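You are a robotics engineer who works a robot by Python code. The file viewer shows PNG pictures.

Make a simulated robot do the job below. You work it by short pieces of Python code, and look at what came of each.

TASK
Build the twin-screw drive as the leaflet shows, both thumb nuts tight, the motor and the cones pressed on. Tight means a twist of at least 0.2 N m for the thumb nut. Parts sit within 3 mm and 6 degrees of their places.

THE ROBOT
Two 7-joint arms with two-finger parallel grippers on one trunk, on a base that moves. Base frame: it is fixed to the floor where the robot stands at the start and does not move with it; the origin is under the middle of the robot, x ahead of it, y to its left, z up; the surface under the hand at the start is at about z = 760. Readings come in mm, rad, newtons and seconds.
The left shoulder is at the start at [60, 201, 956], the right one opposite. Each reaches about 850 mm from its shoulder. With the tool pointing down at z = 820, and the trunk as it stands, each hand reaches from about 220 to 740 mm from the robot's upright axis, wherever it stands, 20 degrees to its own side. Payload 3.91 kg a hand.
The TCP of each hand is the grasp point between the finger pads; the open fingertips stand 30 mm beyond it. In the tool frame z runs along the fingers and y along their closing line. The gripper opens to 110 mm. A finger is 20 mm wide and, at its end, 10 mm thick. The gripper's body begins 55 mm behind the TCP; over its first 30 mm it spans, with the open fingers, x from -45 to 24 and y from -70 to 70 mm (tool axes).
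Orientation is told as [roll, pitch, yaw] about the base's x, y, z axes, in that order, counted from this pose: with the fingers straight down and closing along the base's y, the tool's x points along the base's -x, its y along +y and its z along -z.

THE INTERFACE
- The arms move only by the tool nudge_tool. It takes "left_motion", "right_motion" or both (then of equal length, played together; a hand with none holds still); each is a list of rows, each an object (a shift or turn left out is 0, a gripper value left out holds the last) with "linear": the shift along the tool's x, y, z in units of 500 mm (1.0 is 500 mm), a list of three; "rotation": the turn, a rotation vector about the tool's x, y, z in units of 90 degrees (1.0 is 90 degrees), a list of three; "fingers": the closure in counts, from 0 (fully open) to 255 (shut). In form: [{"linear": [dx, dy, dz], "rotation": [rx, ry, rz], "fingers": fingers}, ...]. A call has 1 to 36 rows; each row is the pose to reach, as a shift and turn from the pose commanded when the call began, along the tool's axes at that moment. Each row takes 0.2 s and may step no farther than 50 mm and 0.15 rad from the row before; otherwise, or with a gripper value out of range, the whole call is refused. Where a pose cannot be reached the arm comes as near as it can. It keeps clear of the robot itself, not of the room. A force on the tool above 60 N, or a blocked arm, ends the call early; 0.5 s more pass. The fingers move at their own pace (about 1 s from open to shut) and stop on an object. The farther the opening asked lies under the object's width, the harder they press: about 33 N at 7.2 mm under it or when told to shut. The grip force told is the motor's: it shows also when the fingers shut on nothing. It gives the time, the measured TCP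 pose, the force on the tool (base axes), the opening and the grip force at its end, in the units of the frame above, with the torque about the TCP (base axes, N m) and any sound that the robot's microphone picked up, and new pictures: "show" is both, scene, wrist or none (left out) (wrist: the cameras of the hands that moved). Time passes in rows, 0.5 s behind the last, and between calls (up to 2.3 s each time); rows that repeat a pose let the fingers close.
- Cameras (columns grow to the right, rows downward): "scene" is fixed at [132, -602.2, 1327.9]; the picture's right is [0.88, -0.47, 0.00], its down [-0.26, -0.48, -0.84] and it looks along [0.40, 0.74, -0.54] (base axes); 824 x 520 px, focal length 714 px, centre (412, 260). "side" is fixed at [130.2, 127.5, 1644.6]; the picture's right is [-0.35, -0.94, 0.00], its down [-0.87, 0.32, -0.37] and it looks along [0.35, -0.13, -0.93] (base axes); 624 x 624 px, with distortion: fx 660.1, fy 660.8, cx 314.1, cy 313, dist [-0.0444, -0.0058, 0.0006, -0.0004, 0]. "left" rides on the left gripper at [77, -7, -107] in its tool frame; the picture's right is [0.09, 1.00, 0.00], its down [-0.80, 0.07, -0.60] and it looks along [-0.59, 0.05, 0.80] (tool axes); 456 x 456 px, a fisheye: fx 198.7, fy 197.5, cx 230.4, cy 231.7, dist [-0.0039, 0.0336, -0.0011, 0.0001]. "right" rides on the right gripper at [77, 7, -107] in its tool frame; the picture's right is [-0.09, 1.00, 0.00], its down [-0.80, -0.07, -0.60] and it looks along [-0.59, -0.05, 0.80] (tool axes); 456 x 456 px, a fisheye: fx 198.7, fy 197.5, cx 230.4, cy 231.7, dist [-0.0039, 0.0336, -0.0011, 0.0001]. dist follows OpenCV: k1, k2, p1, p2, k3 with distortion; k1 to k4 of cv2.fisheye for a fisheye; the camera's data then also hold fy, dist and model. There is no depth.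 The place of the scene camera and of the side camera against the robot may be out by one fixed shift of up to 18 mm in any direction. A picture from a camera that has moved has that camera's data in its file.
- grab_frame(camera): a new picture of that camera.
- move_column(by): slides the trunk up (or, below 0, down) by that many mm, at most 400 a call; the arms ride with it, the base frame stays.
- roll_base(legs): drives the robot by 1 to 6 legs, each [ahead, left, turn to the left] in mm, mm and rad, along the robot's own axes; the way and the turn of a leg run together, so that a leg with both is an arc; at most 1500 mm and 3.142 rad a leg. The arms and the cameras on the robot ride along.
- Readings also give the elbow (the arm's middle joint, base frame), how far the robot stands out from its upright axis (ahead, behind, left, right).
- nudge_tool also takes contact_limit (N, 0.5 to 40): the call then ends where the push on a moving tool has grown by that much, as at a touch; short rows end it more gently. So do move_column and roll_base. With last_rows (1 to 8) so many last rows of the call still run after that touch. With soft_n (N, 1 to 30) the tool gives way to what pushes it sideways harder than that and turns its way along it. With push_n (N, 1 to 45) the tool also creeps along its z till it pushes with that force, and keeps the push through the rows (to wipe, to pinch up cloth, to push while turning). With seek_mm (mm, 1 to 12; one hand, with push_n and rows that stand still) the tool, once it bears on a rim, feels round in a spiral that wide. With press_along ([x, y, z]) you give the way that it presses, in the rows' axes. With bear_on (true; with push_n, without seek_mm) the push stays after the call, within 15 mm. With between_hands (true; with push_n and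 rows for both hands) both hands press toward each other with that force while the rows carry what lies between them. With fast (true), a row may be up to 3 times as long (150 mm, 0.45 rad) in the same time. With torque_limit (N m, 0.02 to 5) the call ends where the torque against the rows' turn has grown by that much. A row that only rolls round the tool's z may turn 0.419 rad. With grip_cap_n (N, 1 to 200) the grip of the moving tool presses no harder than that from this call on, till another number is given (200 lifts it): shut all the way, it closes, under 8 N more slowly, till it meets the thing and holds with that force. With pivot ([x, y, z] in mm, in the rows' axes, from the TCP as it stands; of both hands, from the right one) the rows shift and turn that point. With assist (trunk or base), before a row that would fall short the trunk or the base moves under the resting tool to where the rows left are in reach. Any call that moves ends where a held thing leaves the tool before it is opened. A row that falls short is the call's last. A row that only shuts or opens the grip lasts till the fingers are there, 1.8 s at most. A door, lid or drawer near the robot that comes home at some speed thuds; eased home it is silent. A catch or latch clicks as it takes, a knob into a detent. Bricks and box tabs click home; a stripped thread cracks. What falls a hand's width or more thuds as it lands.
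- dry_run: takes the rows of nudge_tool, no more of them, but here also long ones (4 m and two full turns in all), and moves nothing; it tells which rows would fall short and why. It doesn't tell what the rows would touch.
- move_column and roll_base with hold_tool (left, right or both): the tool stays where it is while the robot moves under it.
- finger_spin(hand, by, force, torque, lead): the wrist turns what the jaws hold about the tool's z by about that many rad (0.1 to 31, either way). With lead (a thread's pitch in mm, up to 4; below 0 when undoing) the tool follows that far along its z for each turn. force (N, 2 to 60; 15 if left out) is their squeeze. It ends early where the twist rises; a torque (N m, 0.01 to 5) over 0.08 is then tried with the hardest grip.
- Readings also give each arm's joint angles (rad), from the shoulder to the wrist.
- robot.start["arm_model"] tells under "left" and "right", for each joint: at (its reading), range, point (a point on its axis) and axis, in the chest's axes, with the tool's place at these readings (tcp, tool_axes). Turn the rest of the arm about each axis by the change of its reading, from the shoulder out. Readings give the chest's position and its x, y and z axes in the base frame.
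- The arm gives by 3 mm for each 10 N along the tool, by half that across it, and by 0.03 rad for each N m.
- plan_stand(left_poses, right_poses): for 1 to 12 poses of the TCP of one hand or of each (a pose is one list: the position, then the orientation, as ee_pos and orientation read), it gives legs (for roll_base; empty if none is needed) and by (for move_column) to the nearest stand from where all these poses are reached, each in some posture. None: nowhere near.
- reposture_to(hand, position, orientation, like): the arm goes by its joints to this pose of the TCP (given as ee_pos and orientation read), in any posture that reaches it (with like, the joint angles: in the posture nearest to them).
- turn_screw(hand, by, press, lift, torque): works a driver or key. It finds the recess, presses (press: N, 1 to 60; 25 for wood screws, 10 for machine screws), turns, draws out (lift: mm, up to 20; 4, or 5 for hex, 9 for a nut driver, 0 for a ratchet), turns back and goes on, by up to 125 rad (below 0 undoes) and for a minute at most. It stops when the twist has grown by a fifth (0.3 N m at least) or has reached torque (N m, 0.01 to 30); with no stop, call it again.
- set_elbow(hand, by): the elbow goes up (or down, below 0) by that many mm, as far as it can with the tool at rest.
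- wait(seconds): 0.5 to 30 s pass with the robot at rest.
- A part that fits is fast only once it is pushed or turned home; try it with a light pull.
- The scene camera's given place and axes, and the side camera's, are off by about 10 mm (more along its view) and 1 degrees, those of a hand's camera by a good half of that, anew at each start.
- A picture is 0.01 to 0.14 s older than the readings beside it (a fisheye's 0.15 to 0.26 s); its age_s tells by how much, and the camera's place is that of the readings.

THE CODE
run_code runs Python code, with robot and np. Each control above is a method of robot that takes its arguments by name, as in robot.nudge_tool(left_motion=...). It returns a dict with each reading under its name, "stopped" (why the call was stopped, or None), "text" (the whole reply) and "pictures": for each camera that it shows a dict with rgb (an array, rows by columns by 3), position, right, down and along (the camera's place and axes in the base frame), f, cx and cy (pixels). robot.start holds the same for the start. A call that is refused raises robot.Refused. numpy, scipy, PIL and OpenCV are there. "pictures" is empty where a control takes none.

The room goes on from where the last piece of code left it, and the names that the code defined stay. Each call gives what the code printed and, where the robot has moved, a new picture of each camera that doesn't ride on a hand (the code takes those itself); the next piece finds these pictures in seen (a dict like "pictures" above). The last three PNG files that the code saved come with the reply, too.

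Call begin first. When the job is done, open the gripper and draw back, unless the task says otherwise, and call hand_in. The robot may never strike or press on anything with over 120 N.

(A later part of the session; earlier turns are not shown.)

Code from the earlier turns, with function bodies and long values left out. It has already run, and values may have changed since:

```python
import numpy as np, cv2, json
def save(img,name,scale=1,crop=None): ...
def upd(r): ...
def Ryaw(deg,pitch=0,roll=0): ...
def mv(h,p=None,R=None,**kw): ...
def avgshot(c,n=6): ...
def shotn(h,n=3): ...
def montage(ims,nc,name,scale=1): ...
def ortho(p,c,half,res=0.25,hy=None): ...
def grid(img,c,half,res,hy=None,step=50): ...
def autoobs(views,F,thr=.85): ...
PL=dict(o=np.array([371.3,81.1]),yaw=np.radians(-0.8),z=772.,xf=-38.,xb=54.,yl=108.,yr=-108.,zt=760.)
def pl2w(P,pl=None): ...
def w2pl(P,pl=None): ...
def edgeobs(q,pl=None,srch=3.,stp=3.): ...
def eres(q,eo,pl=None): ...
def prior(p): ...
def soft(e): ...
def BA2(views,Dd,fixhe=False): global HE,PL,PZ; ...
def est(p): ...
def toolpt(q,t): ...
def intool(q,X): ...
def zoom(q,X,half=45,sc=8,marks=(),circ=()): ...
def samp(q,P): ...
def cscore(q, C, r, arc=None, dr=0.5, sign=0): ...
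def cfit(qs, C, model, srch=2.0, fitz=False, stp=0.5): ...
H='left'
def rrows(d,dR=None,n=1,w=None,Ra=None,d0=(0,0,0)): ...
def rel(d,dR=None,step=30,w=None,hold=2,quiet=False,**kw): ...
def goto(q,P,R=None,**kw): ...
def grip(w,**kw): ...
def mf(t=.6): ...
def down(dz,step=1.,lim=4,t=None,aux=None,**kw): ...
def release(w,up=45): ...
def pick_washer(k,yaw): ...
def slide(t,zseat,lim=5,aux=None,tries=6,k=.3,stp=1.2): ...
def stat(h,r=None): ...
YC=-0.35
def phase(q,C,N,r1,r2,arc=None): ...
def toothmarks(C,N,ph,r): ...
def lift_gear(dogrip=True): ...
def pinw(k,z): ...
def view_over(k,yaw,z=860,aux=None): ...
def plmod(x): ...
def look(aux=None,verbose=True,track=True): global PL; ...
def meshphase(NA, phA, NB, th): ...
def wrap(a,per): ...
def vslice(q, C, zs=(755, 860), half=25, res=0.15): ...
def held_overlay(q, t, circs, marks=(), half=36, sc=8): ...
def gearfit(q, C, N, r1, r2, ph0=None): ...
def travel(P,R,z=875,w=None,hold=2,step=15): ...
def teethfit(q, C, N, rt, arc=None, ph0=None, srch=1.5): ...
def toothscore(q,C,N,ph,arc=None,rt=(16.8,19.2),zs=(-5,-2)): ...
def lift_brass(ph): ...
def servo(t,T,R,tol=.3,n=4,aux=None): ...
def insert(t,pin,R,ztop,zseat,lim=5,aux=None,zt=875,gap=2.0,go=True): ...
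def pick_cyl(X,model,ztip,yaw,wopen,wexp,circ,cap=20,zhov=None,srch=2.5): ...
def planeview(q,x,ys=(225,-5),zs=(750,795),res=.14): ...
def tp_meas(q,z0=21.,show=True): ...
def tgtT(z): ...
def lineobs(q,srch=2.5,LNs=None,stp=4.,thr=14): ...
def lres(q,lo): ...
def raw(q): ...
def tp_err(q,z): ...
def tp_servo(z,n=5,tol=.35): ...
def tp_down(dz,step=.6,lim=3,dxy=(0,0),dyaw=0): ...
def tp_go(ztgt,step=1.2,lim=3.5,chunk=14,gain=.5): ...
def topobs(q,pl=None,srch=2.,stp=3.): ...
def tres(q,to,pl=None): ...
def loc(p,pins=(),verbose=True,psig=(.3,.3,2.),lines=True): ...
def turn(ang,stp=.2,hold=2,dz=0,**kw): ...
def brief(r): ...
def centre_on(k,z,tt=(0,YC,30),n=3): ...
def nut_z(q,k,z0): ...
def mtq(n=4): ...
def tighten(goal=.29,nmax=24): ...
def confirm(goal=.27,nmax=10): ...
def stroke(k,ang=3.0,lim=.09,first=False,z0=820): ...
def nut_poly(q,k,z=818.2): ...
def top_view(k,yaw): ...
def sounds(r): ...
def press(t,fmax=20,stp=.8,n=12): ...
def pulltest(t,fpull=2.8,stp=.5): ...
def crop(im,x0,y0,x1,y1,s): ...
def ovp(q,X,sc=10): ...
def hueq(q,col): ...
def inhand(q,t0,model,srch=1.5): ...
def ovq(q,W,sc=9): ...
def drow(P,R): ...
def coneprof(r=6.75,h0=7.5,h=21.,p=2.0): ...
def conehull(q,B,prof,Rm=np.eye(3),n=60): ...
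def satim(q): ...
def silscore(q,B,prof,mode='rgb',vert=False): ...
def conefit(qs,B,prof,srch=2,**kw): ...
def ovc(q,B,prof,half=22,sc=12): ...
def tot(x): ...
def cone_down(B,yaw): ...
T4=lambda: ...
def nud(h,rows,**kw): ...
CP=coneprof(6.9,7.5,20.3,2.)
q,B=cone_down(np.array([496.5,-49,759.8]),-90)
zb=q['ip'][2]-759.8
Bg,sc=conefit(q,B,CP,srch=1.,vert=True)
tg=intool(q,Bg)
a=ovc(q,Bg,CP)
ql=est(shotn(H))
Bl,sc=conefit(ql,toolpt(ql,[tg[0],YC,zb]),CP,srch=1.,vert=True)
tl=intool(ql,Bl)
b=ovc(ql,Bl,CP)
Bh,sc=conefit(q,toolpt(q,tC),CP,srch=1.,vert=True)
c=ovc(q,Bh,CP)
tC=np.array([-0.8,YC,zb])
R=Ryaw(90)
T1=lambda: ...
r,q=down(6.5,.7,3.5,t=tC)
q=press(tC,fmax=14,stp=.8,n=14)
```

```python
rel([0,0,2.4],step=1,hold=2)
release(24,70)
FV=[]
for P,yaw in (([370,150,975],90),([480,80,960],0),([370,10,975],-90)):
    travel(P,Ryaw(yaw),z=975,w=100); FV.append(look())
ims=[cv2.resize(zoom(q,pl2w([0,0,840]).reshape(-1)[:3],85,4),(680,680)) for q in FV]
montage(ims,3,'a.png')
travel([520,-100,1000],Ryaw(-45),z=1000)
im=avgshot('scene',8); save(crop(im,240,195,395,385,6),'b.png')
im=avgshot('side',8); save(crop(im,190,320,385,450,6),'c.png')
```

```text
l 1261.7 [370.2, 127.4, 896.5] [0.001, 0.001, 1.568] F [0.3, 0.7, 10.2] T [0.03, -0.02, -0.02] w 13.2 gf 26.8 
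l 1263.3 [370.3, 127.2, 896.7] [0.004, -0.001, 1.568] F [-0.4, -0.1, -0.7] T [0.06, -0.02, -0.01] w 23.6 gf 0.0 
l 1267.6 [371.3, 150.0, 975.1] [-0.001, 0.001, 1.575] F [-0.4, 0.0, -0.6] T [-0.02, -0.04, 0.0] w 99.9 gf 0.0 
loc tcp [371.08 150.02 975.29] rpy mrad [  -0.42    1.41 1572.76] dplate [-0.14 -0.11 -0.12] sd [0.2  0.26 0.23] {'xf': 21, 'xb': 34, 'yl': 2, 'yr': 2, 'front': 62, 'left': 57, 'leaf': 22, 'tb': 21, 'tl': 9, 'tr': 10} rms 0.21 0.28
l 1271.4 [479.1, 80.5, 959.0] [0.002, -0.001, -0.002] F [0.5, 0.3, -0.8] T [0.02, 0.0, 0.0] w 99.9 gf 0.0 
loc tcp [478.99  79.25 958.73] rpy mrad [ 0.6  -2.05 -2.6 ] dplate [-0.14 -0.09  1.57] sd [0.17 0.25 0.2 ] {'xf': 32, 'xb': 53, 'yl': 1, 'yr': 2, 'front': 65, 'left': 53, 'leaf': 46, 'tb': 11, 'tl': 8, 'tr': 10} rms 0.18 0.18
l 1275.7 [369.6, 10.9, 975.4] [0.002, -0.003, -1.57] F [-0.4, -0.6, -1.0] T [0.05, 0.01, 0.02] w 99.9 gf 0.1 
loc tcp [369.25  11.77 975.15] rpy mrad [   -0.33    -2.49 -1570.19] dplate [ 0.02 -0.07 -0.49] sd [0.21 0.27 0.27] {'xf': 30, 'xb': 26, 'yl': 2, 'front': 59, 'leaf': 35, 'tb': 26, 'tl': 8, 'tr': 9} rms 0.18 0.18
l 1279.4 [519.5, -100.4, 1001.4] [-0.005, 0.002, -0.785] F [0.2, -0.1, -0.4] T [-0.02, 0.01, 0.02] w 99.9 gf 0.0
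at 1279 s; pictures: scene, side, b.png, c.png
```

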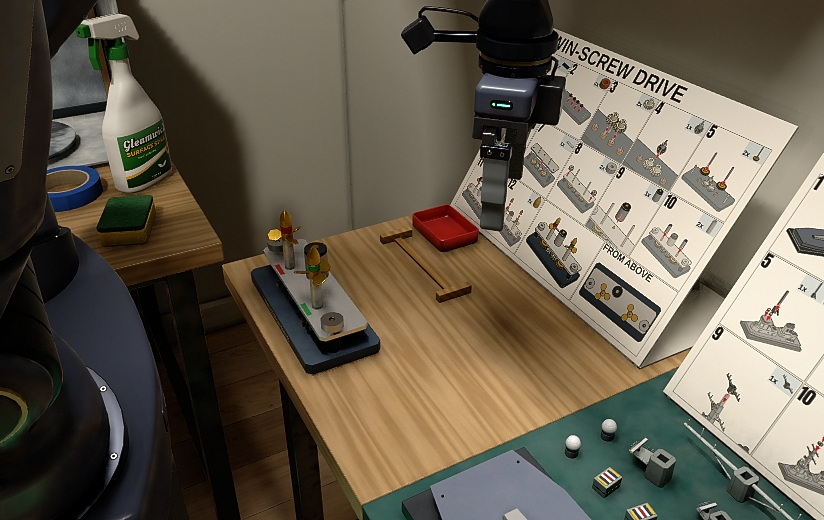

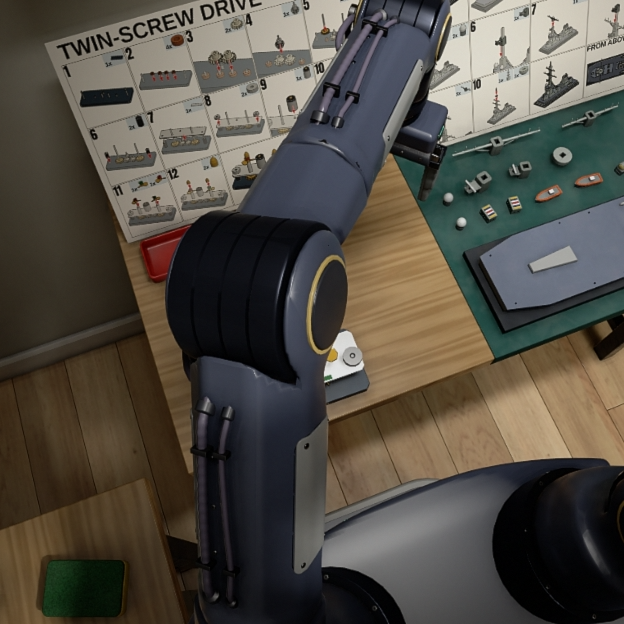

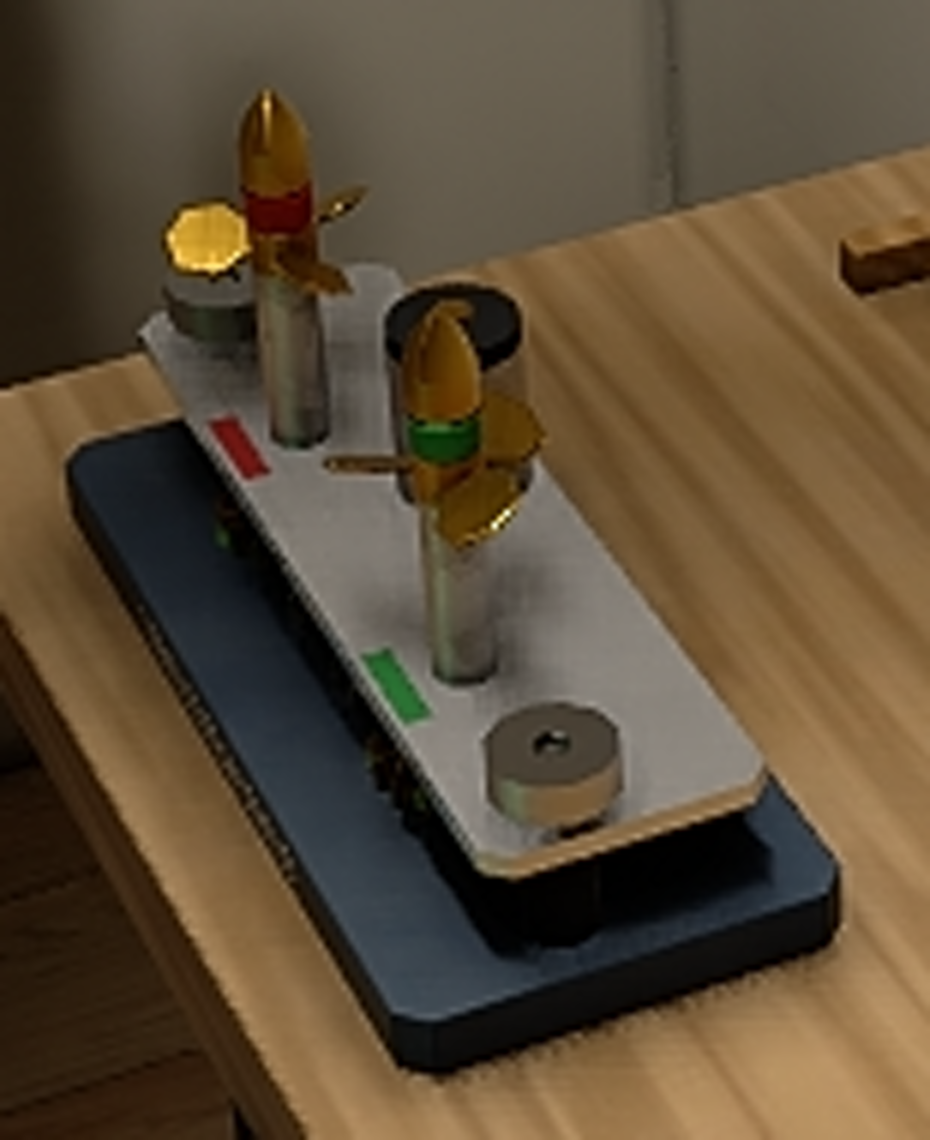

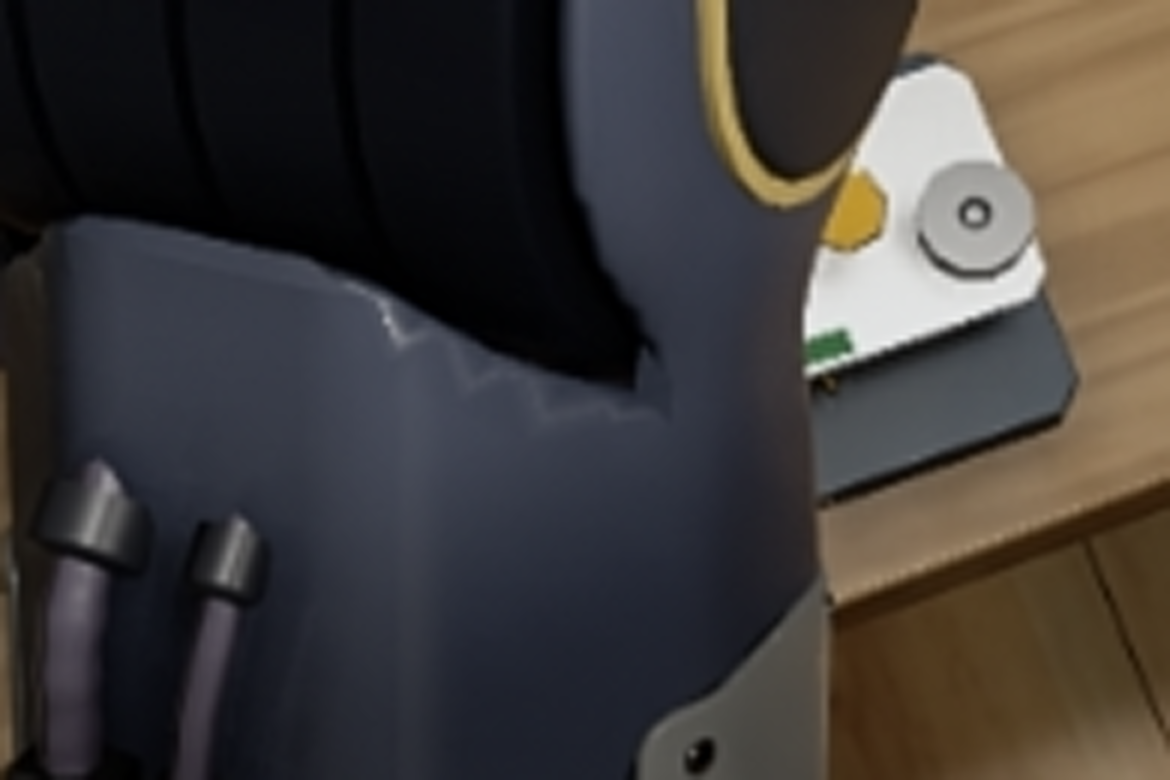

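```python
ims=[]
for q in FV:
    C=pl2w([0,0,852.3]).reshape(-1)[:3]; ims.append(grid(ortho(q,C,32,.14,hy=78),C,32,.14,hy=78,step=10))
save(np.vstack(ims),'a.png'); print(pinw('p1',852),pinw('p4',852),np.degrees(PL['yaw']))
ims=[vslice(FV[0],pinw('p4',850),(835,900),14,.1),vslice(FV[2],pinw('p1',850),(835,900),14,.1),vslice(FV[1],pinw('p4',850),(835,900),14,.1),vslice(FV[1],pinw('p1',850),(835,900),14,.1),vslice(FV[2],pinw('p4',850),(835,900),14,.1),vslice(FV[0],pinw('p1',850),(835,900),14,.1)]
save(np.hstack(ims),'b.png')
```

```text
[371.31 126.99 852.  ] [369.84  35.   852.  ] -0.9116329872032373
at 1279 s; pictures: a.png, b.png
```

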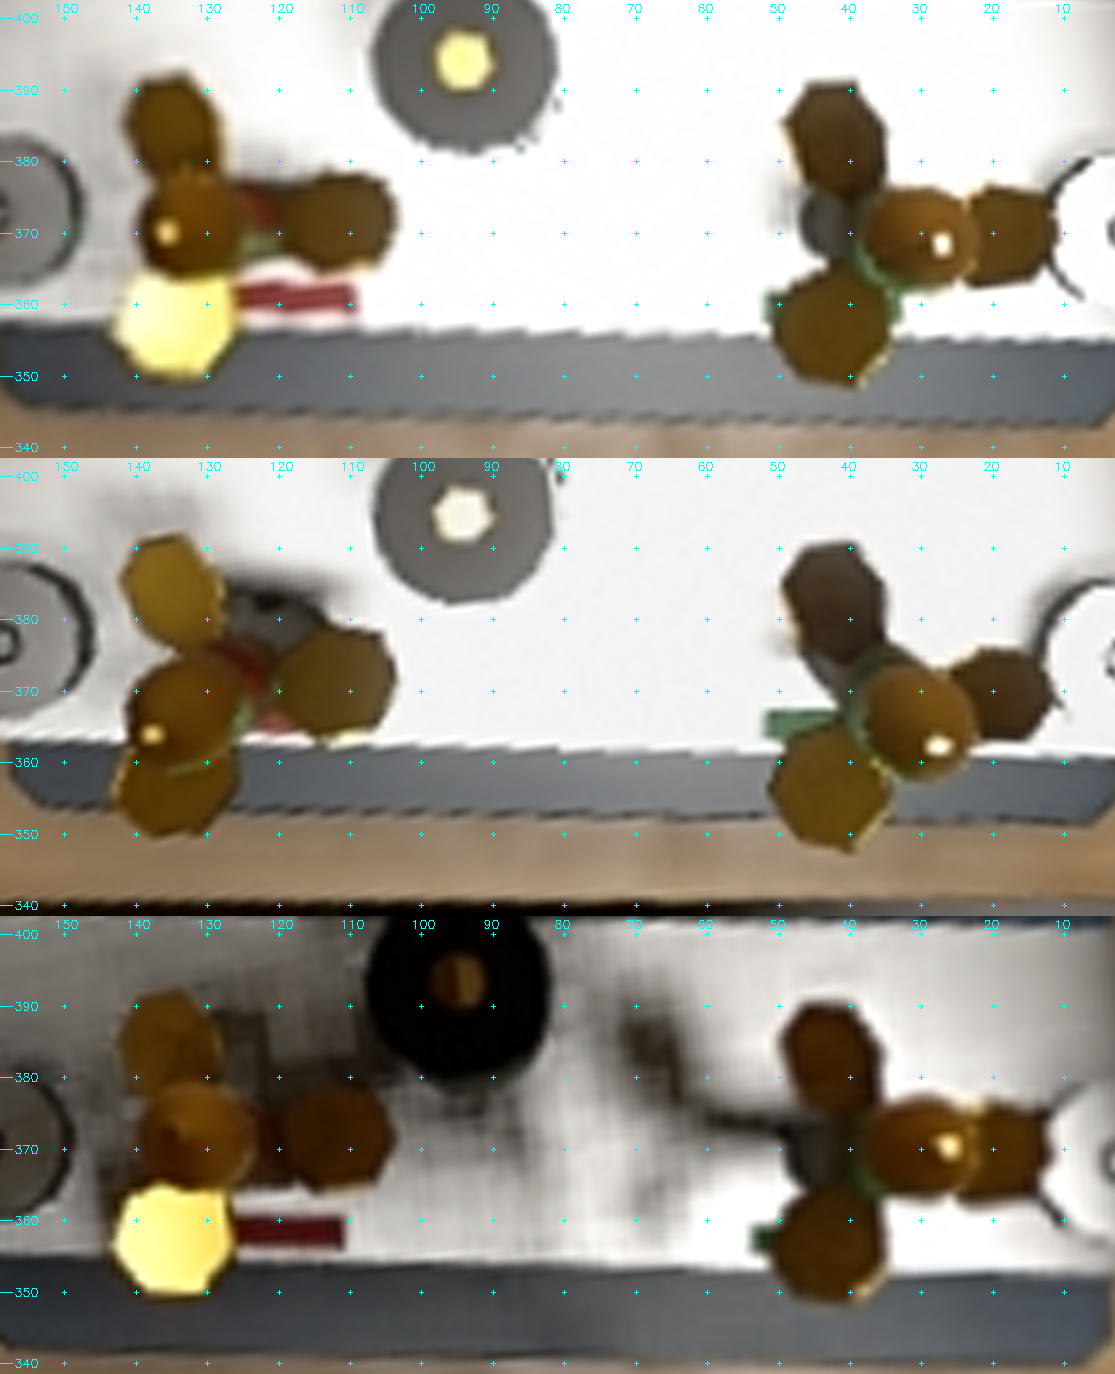

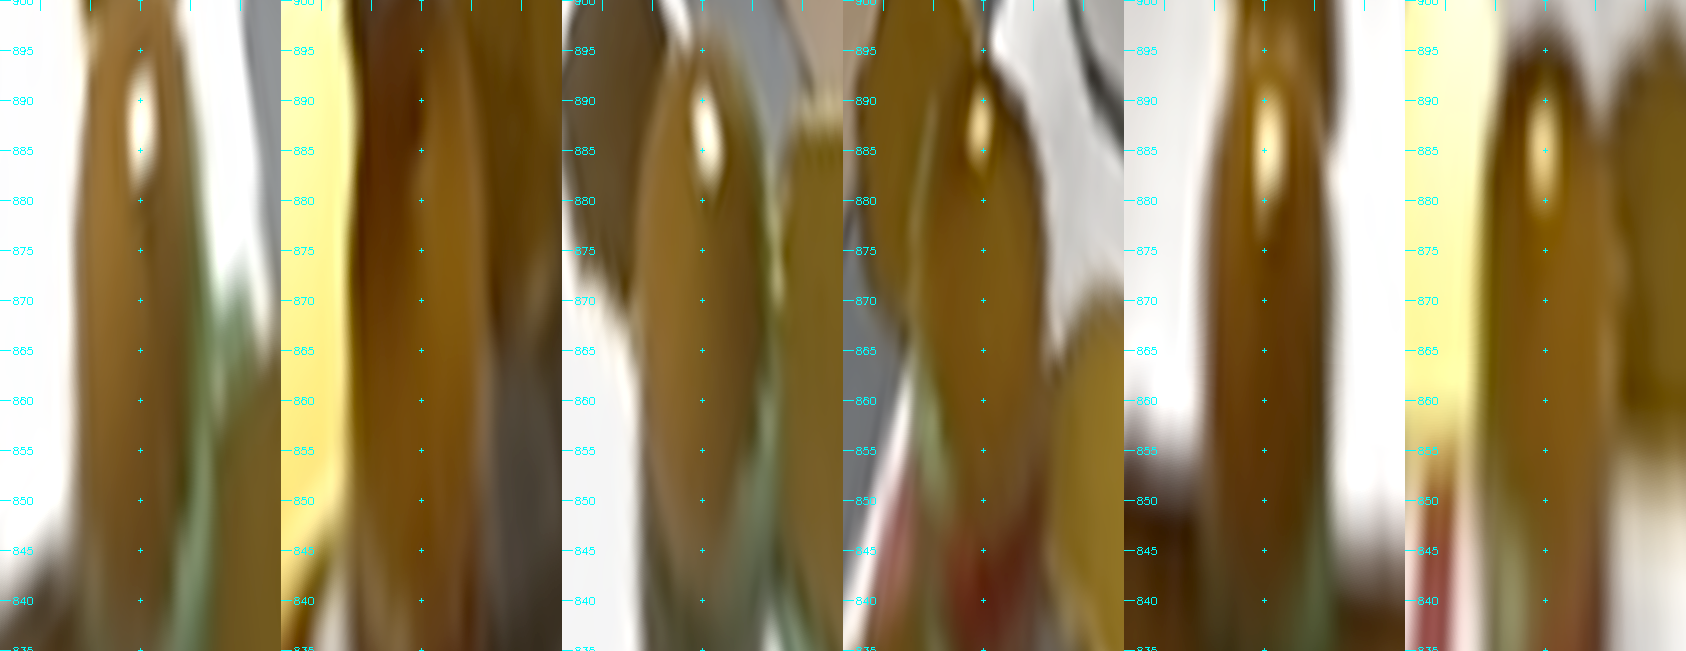

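```python
mv(H,[450,-60,1100],Ryaw(0),w=110,hold=3)
mv(H,[430,230,1130],Ryaw(0),hold=3)
r=upd(robot.wait(seconds=2)); print(sounds(r)); stat(H)
im=avgshot('scene',8); save(crop(im,240,195,395,385,5),'b.png')
```

```text
l 1281.6 [448.9, -62.3, 1098.2] [-0.002, -0.005, 0.002] F [0.3, -0.2, 0.5] T [0.0, -0.01, 0.01] w 109.8 gf 0.1 
l 1283.9 [432.3, 230.5, 1131.9] [0.001, 0.002, -0.002] F [0.2, 0.0, -0.5] T [-0.01, 0.02, -0.01] w 109.8 gf 0.0 
[]
l 1285.9 [432.2, 230.3, 1131.7] [0.001, 0.002, -0.002] F [0.8, -0.4, 0.9] T [0.0, 0.01, 0.0] w 109.8 gf 0.1
at 1286 s; pictures: scene, side, b.png
```

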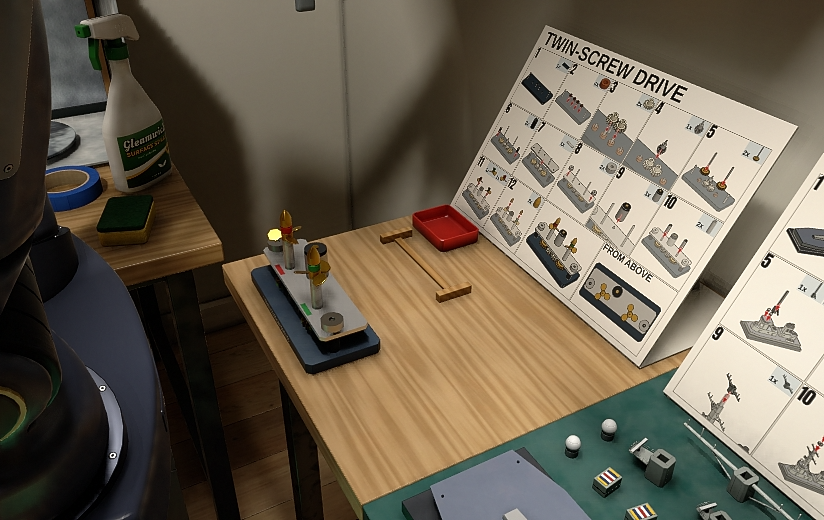

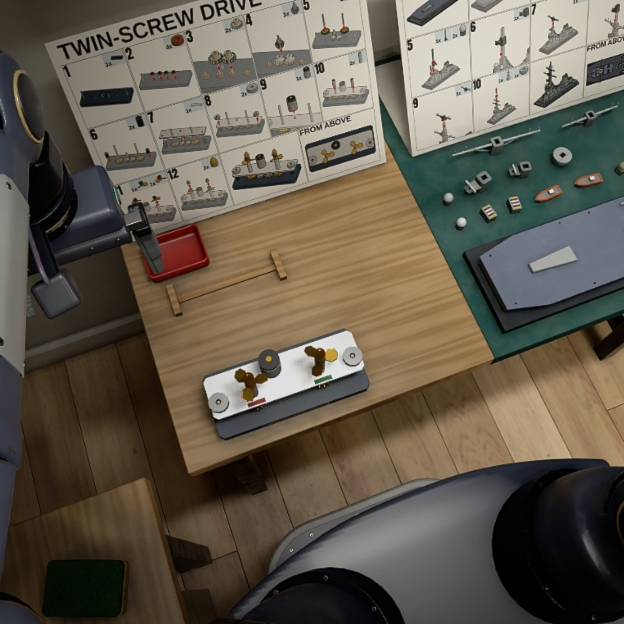

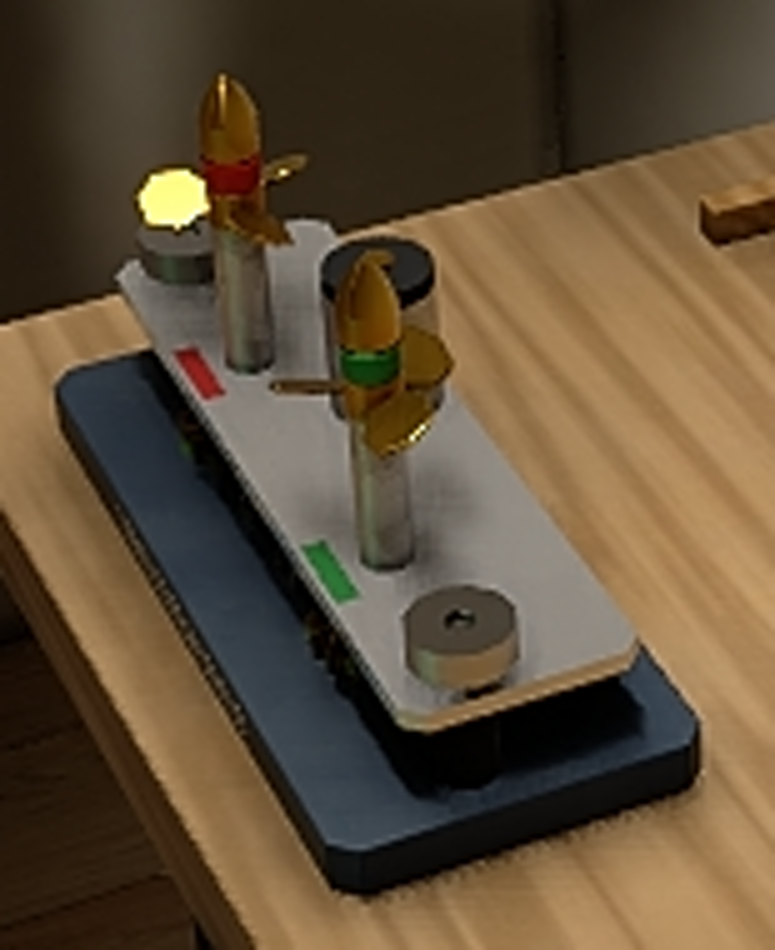

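Request:
hand_in()

```text
Handed in.
```

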